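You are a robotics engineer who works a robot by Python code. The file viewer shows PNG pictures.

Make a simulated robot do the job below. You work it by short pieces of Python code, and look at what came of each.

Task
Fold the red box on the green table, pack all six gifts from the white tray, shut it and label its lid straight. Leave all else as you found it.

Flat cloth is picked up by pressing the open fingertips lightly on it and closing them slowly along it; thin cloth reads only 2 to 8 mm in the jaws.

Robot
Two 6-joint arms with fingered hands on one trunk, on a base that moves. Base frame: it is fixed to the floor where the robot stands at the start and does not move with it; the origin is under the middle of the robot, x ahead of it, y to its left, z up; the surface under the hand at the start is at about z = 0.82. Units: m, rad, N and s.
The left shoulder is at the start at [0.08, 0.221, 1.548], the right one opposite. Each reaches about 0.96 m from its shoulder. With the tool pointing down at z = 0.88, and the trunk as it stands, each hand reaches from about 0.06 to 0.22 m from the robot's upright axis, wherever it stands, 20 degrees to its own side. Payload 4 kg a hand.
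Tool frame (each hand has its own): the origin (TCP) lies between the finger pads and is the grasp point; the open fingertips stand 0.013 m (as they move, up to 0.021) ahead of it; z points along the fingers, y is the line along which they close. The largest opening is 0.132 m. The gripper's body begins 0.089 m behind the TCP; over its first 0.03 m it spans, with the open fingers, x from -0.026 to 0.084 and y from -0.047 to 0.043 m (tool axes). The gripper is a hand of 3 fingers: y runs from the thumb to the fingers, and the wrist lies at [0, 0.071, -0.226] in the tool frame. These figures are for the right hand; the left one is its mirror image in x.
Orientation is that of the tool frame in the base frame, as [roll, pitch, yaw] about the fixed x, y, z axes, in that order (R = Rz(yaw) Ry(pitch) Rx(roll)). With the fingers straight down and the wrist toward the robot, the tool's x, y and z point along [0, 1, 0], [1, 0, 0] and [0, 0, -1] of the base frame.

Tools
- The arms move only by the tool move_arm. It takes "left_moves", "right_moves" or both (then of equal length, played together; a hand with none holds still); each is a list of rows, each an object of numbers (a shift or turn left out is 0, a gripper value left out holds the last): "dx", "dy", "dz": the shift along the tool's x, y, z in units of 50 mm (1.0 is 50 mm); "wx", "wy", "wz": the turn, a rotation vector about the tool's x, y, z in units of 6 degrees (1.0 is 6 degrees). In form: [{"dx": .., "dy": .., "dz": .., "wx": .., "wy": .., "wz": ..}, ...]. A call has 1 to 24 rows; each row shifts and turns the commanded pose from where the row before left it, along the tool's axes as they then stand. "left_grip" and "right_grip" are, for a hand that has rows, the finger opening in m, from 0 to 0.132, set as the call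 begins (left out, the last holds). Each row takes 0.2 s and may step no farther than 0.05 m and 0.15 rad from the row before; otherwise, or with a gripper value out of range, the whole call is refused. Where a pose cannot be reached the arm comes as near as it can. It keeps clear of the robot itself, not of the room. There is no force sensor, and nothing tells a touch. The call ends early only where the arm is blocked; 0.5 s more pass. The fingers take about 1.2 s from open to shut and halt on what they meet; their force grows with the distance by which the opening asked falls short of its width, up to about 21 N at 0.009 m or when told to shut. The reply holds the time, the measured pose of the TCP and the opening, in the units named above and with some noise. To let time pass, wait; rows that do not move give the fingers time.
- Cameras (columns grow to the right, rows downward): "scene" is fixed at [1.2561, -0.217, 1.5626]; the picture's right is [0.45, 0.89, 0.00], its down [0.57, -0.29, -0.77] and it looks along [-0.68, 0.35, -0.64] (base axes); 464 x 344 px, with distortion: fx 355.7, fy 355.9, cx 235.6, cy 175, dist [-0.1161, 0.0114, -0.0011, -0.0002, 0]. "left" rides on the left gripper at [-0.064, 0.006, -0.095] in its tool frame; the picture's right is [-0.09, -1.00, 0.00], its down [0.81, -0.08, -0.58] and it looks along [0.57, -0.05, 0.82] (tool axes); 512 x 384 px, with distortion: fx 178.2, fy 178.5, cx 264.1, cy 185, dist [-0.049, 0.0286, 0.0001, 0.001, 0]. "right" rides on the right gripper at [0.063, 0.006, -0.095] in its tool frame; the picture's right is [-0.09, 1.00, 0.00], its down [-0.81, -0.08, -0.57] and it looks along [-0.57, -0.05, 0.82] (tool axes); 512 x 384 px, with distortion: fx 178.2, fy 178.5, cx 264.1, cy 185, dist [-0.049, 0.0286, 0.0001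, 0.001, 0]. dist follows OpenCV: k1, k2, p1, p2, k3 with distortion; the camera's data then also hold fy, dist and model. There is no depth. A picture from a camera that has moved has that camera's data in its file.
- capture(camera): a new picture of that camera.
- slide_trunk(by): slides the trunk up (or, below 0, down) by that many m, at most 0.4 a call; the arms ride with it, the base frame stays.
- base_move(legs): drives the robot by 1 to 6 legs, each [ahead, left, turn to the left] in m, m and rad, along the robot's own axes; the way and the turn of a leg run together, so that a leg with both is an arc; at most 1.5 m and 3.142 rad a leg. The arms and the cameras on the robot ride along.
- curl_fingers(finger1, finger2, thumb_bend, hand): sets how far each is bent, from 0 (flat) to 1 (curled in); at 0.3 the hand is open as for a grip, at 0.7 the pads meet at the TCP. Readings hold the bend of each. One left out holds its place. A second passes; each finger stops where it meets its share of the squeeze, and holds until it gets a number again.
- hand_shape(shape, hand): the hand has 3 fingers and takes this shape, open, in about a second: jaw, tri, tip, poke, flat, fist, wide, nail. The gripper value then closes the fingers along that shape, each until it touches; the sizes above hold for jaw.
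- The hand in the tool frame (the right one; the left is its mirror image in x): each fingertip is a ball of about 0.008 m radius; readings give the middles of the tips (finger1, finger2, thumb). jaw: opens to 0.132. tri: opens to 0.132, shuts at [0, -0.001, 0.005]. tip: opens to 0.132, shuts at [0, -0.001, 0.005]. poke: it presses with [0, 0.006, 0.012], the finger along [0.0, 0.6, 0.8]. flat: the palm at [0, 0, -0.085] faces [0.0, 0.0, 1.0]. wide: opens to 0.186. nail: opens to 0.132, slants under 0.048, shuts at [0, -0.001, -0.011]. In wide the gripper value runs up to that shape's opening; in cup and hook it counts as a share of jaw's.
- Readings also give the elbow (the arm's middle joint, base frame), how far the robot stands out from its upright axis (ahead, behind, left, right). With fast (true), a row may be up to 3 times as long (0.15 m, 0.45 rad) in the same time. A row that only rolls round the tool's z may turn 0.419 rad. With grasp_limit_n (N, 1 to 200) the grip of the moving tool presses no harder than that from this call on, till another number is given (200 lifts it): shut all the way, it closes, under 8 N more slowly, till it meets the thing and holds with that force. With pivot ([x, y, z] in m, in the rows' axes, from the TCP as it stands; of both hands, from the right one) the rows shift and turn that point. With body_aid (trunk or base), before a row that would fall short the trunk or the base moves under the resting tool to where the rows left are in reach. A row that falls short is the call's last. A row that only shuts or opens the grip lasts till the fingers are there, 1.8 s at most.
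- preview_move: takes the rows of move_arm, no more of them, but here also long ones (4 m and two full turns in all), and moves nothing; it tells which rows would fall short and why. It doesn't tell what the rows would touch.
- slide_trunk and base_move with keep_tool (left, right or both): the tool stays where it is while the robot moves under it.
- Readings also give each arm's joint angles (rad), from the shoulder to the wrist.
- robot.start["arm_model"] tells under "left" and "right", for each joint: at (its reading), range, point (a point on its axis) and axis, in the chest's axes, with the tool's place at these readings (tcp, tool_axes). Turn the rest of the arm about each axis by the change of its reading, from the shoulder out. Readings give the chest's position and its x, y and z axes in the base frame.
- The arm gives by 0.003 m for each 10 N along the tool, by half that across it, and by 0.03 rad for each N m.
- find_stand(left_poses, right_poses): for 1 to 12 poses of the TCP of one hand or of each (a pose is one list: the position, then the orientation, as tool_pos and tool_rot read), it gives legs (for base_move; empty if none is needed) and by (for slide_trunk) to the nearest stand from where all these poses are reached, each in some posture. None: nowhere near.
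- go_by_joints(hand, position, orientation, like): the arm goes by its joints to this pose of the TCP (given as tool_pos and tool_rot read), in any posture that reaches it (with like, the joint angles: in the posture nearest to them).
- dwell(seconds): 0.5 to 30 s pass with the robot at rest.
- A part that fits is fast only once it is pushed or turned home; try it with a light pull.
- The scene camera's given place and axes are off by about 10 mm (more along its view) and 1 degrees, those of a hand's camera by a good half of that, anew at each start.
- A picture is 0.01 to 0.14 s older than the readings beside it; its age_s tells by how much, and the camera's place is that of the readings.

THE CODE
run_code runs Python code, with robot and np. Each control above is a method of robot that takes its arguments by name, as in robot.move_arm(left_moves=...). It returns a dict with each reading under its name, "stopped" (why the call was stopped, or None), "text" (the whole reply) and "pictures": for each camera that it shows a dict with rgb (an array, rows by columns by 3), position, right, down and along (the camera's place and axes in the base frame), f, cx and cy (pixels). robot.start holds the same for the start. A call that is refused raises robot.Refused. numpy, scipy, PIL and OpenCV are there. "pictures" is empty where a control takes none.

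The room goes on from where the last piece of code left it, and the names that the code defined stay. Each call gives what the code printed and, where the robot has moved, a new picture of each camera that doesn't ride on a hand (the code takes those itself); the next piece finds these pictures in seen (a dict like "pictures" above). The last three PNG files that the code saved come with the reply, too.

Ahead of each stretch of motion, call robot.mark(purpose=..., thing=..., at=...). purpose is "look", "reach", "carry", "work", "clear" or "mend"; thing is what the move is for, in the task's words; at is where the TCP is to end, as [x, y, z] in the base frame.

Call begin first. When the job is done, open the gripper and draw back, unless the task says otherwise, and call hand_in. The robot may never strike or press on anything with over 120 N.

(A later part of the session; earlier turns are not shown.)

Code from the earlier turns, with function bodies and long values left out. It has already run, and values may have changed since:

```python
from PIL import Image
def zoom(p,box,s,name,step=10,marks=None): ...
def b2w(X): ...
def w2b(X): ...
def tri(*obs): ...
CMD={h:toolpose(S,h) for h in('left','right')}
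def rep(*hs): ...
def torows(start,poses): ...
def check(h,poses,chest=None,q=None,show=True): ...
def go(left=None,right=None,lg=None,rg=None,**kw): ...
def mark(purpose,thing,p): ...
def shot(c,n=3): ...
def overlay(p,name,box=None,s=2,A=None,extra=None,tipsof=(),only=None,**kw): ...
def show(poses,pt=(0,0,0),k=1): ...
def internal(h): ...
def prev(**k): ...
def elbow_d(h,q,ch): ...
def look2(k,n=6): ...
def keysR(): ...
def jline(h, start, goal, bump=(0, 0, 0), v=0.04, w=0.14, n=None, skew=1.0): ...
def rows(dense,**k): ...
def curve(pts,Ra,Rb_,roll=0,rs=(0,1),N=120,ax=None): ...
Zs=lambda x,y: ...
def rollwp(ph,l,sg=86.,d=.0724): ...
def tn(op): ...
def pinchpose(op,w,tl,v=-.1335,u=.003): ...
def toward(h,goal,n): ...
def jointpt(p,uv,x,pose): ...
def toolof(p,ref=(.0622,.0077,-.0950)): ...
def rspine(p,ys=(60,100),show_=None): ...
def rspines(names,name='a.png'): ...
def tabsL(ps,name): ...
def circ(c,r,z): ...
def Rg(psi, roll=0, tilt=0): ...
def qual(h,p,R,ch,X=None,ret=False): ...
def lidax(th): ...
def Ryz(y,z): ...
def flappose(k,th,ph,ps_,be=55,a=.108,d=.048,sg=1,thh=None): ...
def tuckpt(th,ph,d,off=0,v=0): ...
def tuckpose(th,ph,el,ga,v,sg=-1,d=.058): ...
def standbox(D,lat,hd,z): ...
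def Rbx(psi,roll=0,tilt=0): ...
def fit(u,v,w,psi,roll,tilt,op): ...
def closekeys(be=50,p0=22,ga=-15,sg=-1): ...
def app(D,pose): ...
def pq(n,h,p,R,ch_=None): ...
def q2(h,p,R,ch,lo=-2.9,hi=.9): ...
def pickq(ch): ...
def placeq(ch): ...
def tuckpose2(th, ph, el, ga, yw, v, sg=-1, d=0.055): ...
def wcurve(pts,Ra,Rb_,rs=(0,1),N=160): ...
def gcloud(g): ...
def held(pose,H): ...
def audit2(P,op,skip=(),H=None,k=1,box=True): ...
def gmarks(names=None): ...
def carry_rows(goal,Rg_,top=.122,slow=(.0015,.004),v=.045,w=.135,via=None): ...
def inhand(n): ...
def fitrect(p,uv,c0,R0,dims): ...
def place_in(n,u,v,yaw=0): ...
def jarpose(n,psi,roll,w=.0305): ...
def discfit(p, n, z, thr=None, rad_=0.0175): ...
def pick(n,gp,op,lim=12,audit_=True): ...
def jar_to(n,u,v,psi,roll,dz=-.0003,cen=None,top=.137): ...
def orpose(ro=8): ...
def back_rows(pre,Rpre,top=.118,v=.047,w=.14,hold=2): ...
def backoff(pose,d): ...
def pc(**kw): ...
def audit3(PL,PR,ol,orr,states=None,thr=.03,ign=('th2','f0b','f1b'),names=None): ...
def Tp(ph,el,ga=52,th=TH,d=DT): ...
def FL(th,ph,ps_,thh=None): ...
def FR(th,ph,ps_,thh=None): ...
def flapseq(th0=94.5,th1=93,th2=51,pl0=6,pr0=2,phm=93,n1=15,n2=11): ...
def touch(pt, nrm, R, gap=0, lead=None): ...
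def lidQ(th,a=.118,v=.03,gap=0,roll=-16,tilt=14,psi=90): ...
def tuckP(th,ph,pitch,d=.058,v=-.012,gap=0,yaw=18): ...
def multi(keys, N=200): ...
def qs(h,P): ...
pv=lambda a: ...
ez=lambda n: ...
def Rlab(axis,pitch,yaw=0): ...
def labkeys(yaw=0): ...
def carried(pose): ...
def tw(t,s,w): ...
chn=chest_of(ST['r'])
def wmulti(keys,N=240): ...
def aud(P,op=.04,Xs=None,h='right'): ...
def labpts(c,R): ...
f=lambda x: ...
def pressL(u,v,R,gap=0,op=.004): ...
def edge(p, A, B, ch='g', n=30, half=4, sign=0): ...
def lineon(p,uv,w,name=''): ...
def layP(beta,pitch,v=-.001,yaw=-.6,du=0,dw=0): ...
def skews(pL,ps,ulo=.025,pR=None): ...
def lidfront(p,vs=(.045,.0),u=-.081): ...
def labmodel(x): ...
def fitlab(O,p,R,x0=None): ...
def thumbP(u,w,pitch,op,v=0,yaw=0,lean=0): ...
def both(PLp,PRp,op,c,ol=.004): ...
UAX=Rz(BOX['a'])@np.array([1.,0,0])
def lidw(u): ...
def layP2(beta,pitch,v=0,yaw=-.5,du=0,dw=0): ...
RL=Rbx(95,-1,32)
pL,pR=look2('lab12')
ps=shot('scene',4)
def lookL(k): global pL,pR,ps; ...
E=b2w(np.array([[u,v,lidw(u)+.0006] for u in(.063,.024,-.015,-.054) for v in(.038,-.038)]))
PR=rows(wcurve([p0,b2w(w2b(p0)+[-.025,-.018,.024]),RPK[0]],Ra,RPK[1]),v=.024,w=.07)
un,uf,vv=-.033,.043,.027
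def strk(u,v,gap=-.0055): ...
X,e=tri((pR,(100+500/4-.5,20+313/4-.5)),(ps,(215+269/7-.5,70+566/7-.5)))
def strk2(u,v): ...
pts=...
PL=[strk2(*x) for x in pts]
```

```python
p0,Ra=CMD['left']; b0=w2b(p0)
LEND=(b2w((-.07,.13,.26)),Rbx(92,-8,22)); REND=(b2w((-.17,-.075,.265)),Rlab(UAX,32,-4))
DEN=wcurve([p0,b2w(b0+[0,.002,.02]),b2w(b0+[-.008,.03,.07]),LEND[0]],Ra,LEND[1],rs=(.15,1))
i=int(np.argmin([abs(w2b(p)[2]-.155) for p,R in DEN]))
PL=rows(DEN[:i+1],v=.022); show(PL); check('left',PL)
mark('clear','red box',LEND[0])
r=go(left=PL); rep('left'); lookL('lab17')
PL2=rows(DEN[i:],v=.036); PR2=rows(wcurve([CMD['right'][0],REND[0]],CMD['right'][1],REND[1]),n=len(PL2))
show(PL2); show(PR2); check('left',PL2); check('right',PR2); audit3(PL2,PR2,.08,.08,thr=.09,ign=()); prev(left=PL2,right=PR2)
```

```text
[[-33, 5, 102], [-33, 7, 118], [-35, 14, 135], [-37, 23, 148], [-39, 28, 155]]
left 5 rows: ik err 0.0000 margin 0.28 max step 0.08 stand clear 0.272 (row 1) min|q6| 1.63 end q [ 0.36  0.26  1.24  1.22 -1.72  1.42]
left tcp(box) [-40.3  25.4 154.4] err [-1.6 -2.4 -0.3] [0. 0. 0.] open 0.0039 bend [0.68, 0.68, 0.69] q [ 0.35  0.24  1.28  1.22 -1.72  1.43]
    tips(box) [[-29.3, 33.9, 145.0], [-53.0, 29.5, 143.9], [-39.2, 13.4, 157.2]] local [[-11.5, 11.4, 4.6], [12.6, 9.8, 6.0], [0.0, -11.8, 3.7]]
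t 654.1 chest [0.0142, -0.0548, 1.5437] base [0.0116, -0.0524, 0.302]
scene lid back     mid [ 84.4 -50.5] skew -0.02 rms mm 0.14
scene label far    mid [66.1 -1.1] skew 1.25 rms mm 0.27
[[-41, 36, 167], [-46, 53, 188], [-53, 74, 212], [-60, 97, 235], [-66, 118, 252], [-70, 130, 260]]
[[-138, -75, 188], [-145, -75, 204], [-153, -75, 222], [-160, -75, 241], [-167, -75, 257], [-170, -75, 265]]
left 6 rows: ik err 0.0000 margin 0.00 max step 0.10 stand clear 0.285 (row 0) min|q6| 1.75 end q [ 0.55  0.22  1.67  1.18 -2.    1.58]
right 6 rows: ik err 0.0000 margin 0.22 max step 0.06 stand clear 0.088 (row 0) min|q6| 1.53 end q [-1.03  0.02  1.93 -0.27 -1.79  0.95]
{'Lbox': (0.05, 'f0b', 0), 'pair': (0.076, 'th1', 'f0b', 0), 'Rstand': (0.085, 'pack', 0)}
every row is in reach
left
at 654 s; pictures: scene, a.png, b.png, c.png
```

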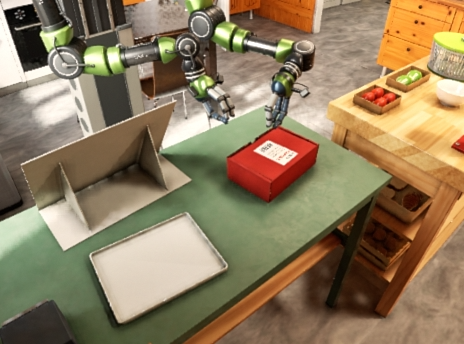

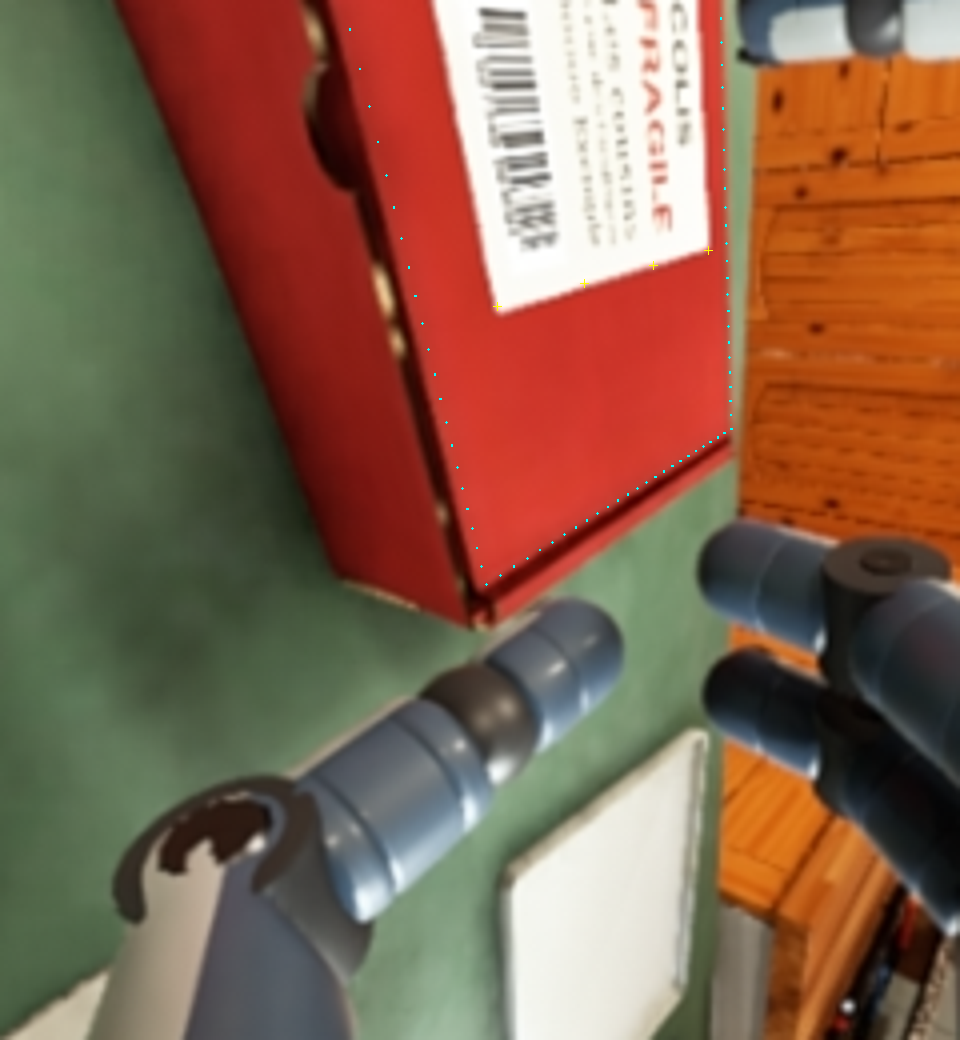

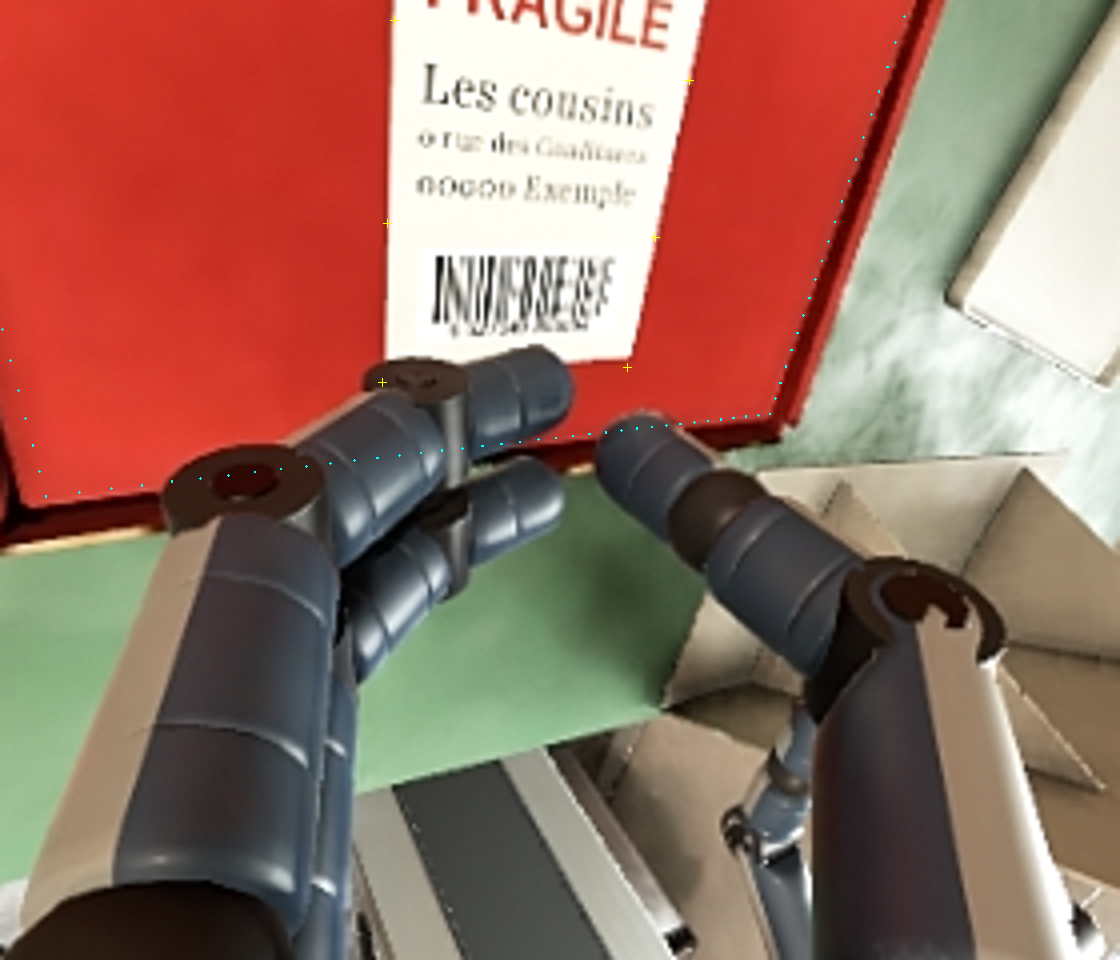

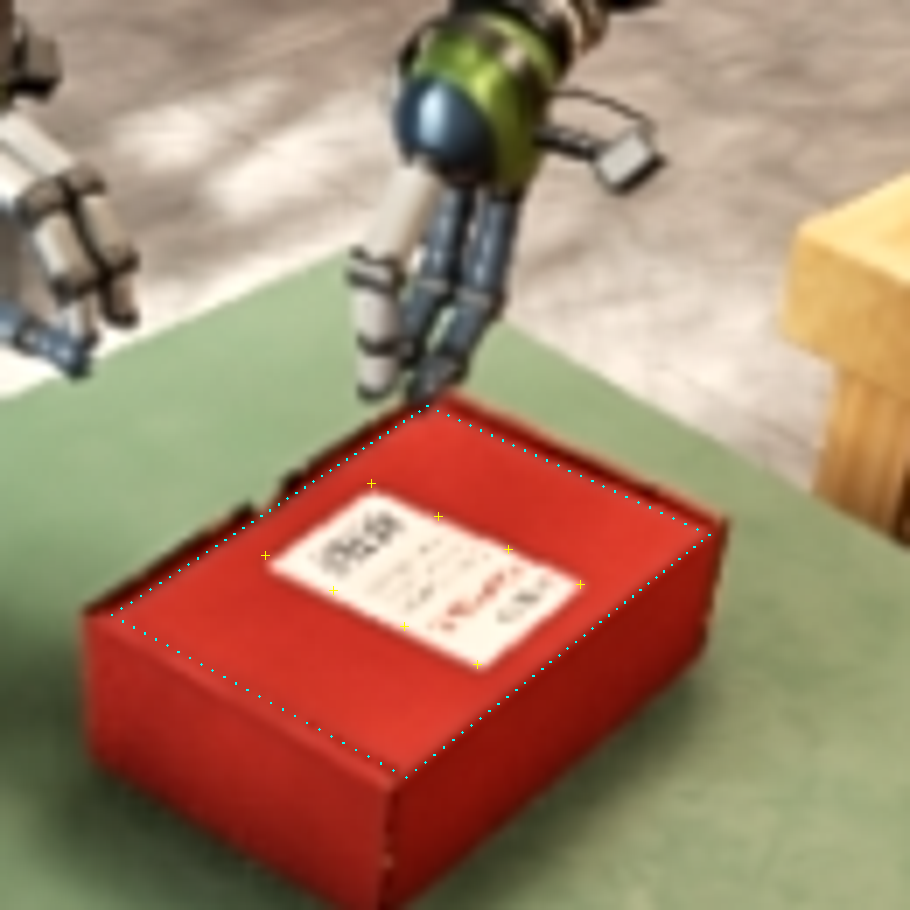

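```python
LEND=(b2w((-.07,.125,.255)),Rbx(92,-24,20))
PL2=rows(wcurve([CMD['left'][0],LEND[0]],CMD['left'][1],LEND[1]),v=.036,w=.1); PR2=rows(wcurve([CMD['right'][0],REND[0]],CMD['right'][1],REND[1]),n=len(PL2))
check('left',PL2); check('right',PR2); audit3(PL2,PR2,.08,.08,thr=.09,ign=()); print(min(elbow_d('left',q,chn) for q in qs('left',PL2)))
t=robot.preview_move(left_moves=torows(CMD['left'],PL2),right_moves=torows(CMD['right'],PR2))['text']; print(t[:60])
if t.startswith('every row is in reach'):
    mark('clear','red box',LEND[0]); r=go(left=PL2,right=PR2,lg=.08,rg=.08); rep()
    pL,pR=look2('end'); ps=shot('scene',6)
    Image.fromarray(ps['rgb']).resize((1392,1032),Image.BICUBIC).save('a.png')
    Image.fromarray(pL['rgb']).resize((1024,768),Image.BICUBIC).save('b.png')
    Image.fromarray(pR['rgb']).resize((1024,768),Image.BICUBIC).save('c.png')
```

```text
left 6 rows: ik err 0.0000 margin 0.19 max step 0.14 stand clear 0.286 (row 0) min|q6| 1.75 end q [ 0.58  0.05  1.84  1.17 -1.82  1.37]
right 6 rows: ik err 0.0000 margin 0.22 max step 0.06 stand clear 0.088 (row 0) min|q6| 1.53 end q [-1.03  0.02  1.93 -0.27 -1.79  0.95]
{'Lbox': (0.049, 'f0b', 0), 'pair': (0.076, 'th1', 'f0b', 0), 'Rstand': (0.085, 'pack', 0)}
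0.2606442216371019
every row is in reach
left fingertips at the last pose, as n
left tcp(box) [-70.1 125.7 254.8] err [-0.1  0.7 -0.2] [ 0.   0.1 -0.2] open 0.0808 bend [0.46, 0.46, 0.45] q [ 0.57  0.05  1.85  1.17 -1.82  1.38]
    tips(box) [[-58.0, 169.9, 237.3], [-80.4, 166.6, 229.4], [-66.6, 77.9, 267.0]] local [[-11.8, 47.1, 6.9], [12.1, 47.4, 5.3], [0.2, -49.2, 5.3]]
right tcp(box) [-170.9  -74.9  264.5] err [-0.9  0.1 -0.5] [-0.2  0.1  0.2] open 0.079 bend [0.46, 0.46, 0.46] q [-1.03  0.02  1.95 -0.28 -1.79  0.95]
    tips(box) [[-140.1, -64.4, 302.7], [-142.0, -88.7, 302.8], [-193.8, -73.8, 221.3]] local [[12.3, 48.4, 5.1], [-12.0, 48.2, 4.9], [-0.3, -48.8, 3.5]]
t 655.9 chest [0.0137, -0.0547, 1.5437] base [0.0116, -0.0524, 0.302]
at 656 s; pictures: scene, a.png, b.png, c.png
```

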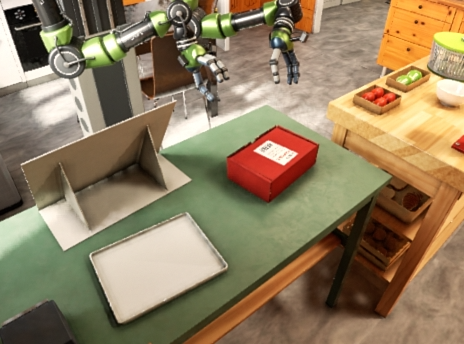

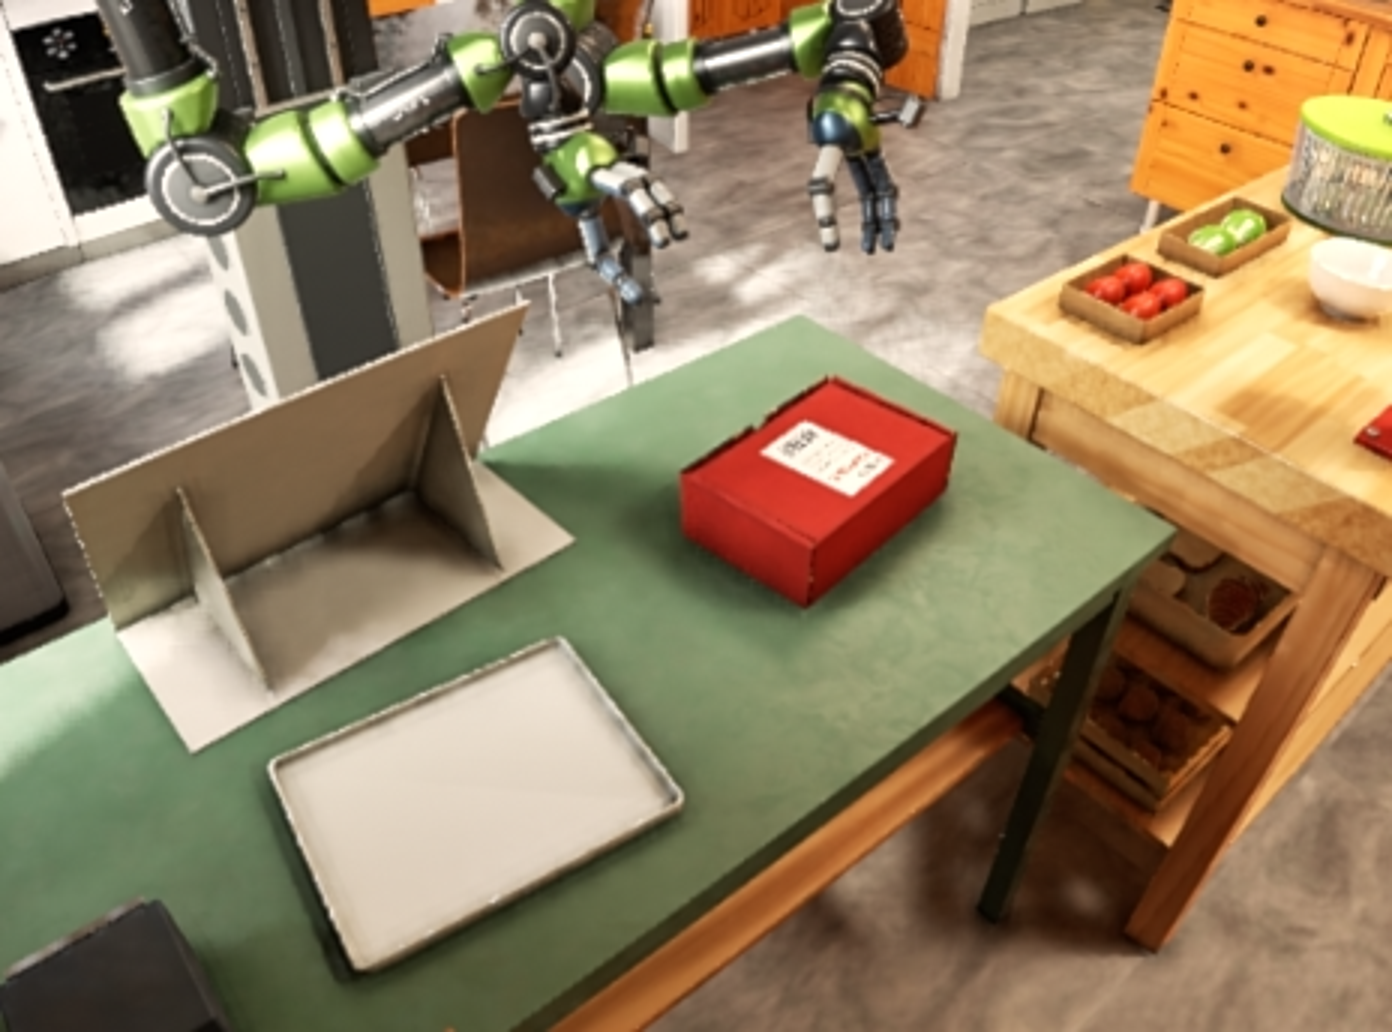

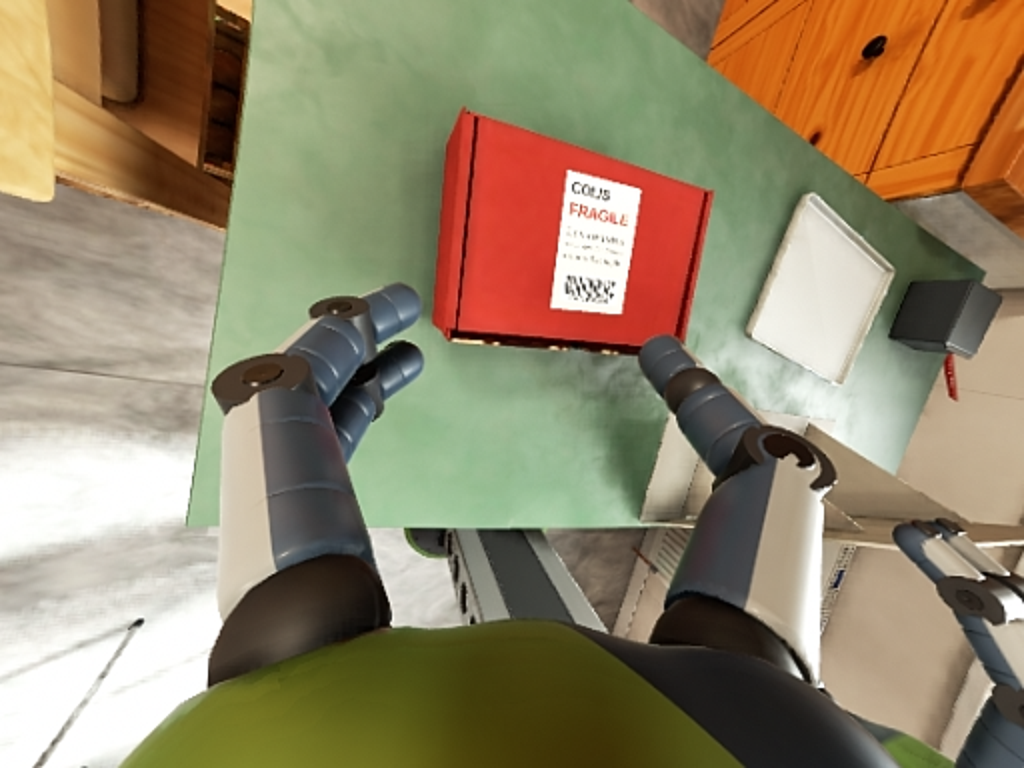

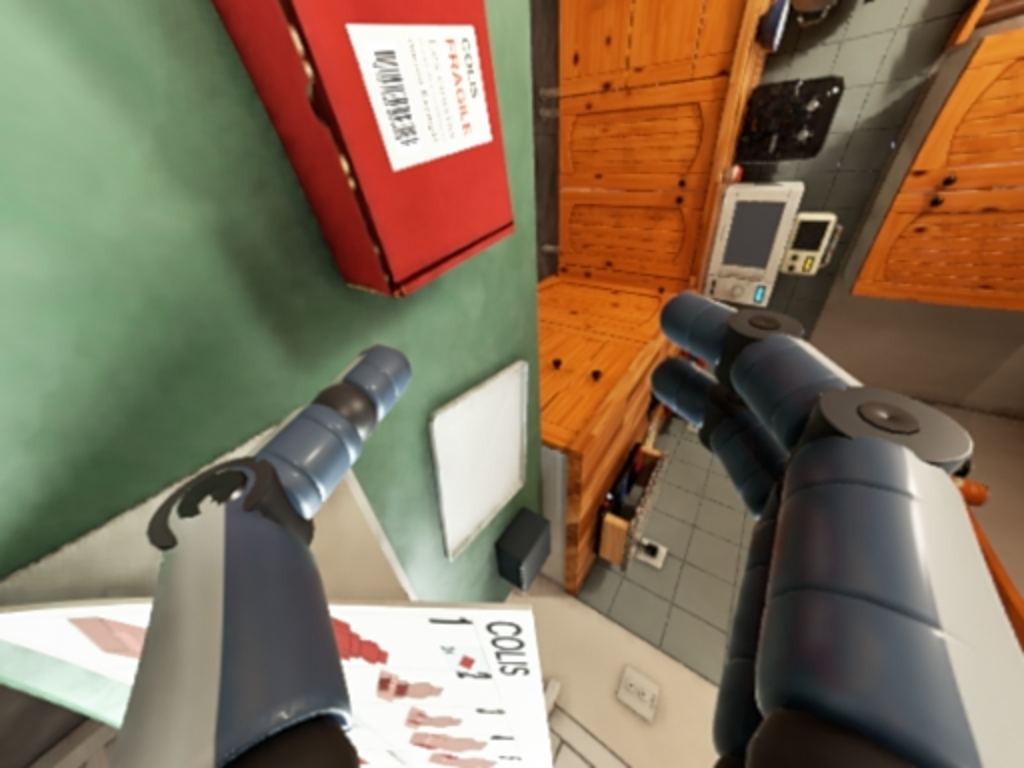

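```python
for nm,A_,B_,w,c in(('label left',(.058,.039,.082),(-.045,.037,.079),.0805,'g'),('label right',(.058,-.037,.082),(-.045,-.039,.079),.0805,'g'),('label far',(.064,.033,.082),(.064,-.033,.082),.082,'g'),('label near',(-.052,.033,.079),(-.052,-.033,.079),.079,'g'),('lid back',(.083,.1,.083),(.083,-.1,.083),.083,'rg'),('right wall',(.07,-.1265,.082),(-.06,-.1265,.082),.082,'rg')):
    lineon(pL,edge(pL,A_,B_,c,half=3),w,nm)
s0=robot.start['pictures']['scene']['rgb']
Image.fromarray(np.hstack([s0,ps['rgb']])).resize((464*2*2,344*2),Image.BICUBIC).save('a.png')
Image.fromarray((s0*.5+ps['rgb']*.5).astype(np.uint8)).resize((1392,1032),Image.BICUBIC).save('b.png')
zoom(pL,(205,45,370,190),6,'c.png')
```

```text
label left         mid [ 5.1 38.7] skew 0.34 rms mm 0.26
label right        mid [  4.8 -38.3] skew -0.15 rms mm 0.32
label far          mid [62.3 -0.7] skew 1.64 rms mm 0.17
label near         mid [-52.5  -0. ] skew 1.20 rms mm 0.29
lid back           mid [80.3  0.1] skew -0.19 rms mm 0.07
right wall         mid [   5.  -124.5] skew -0.14 rms mm 0.13
at 656 s; pictures: a.png, b.png, c.png
```

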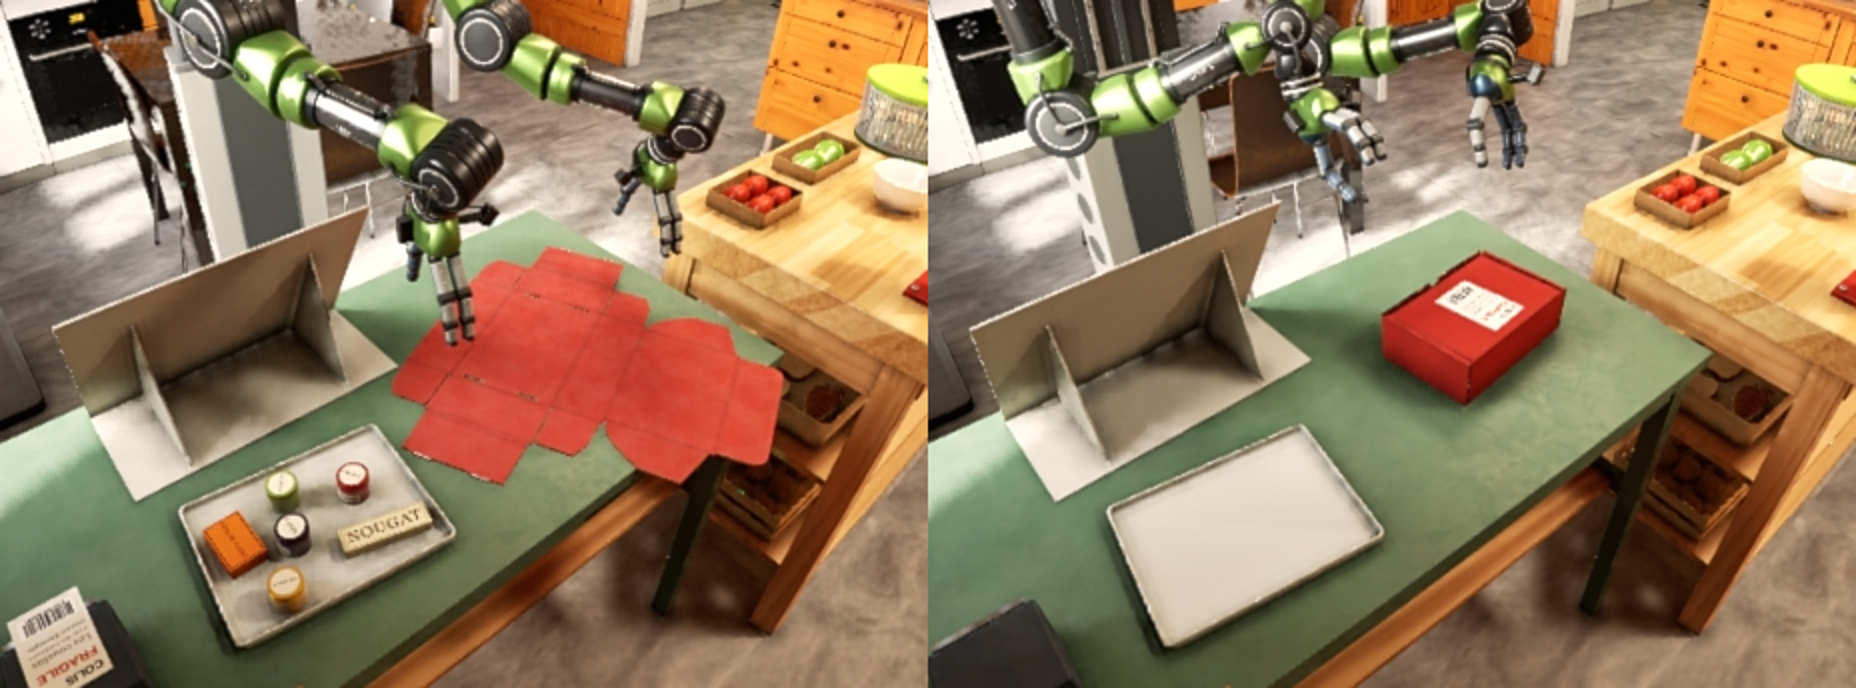

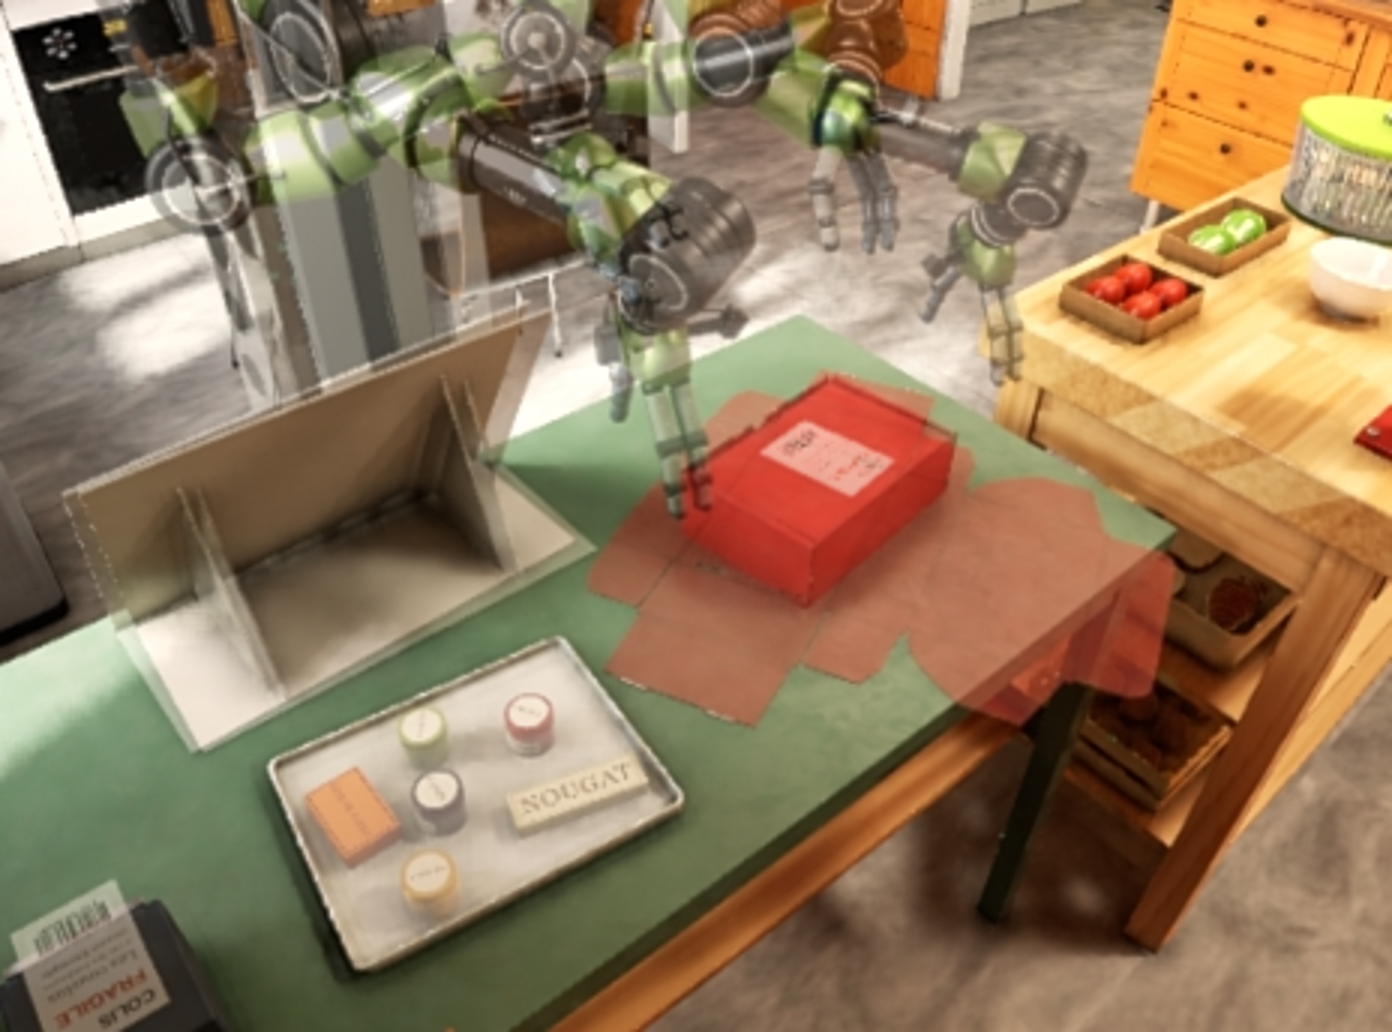

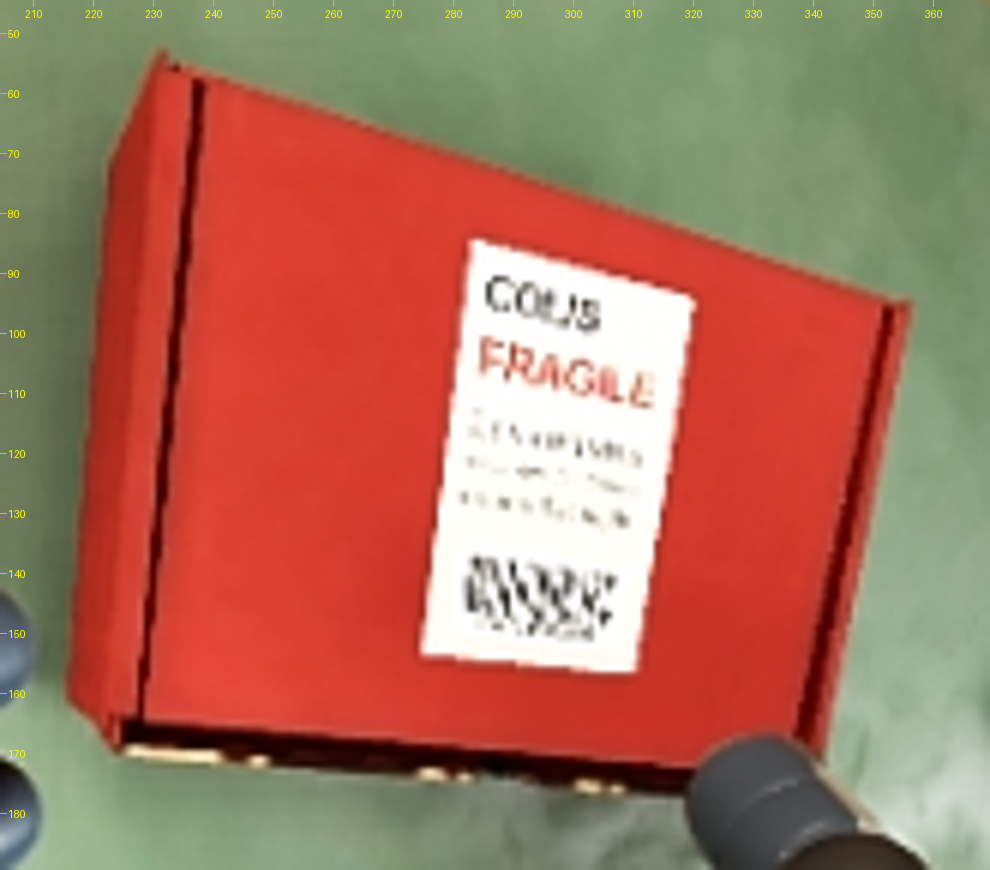

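Request:
hand_in()

```text
Handed in.
```

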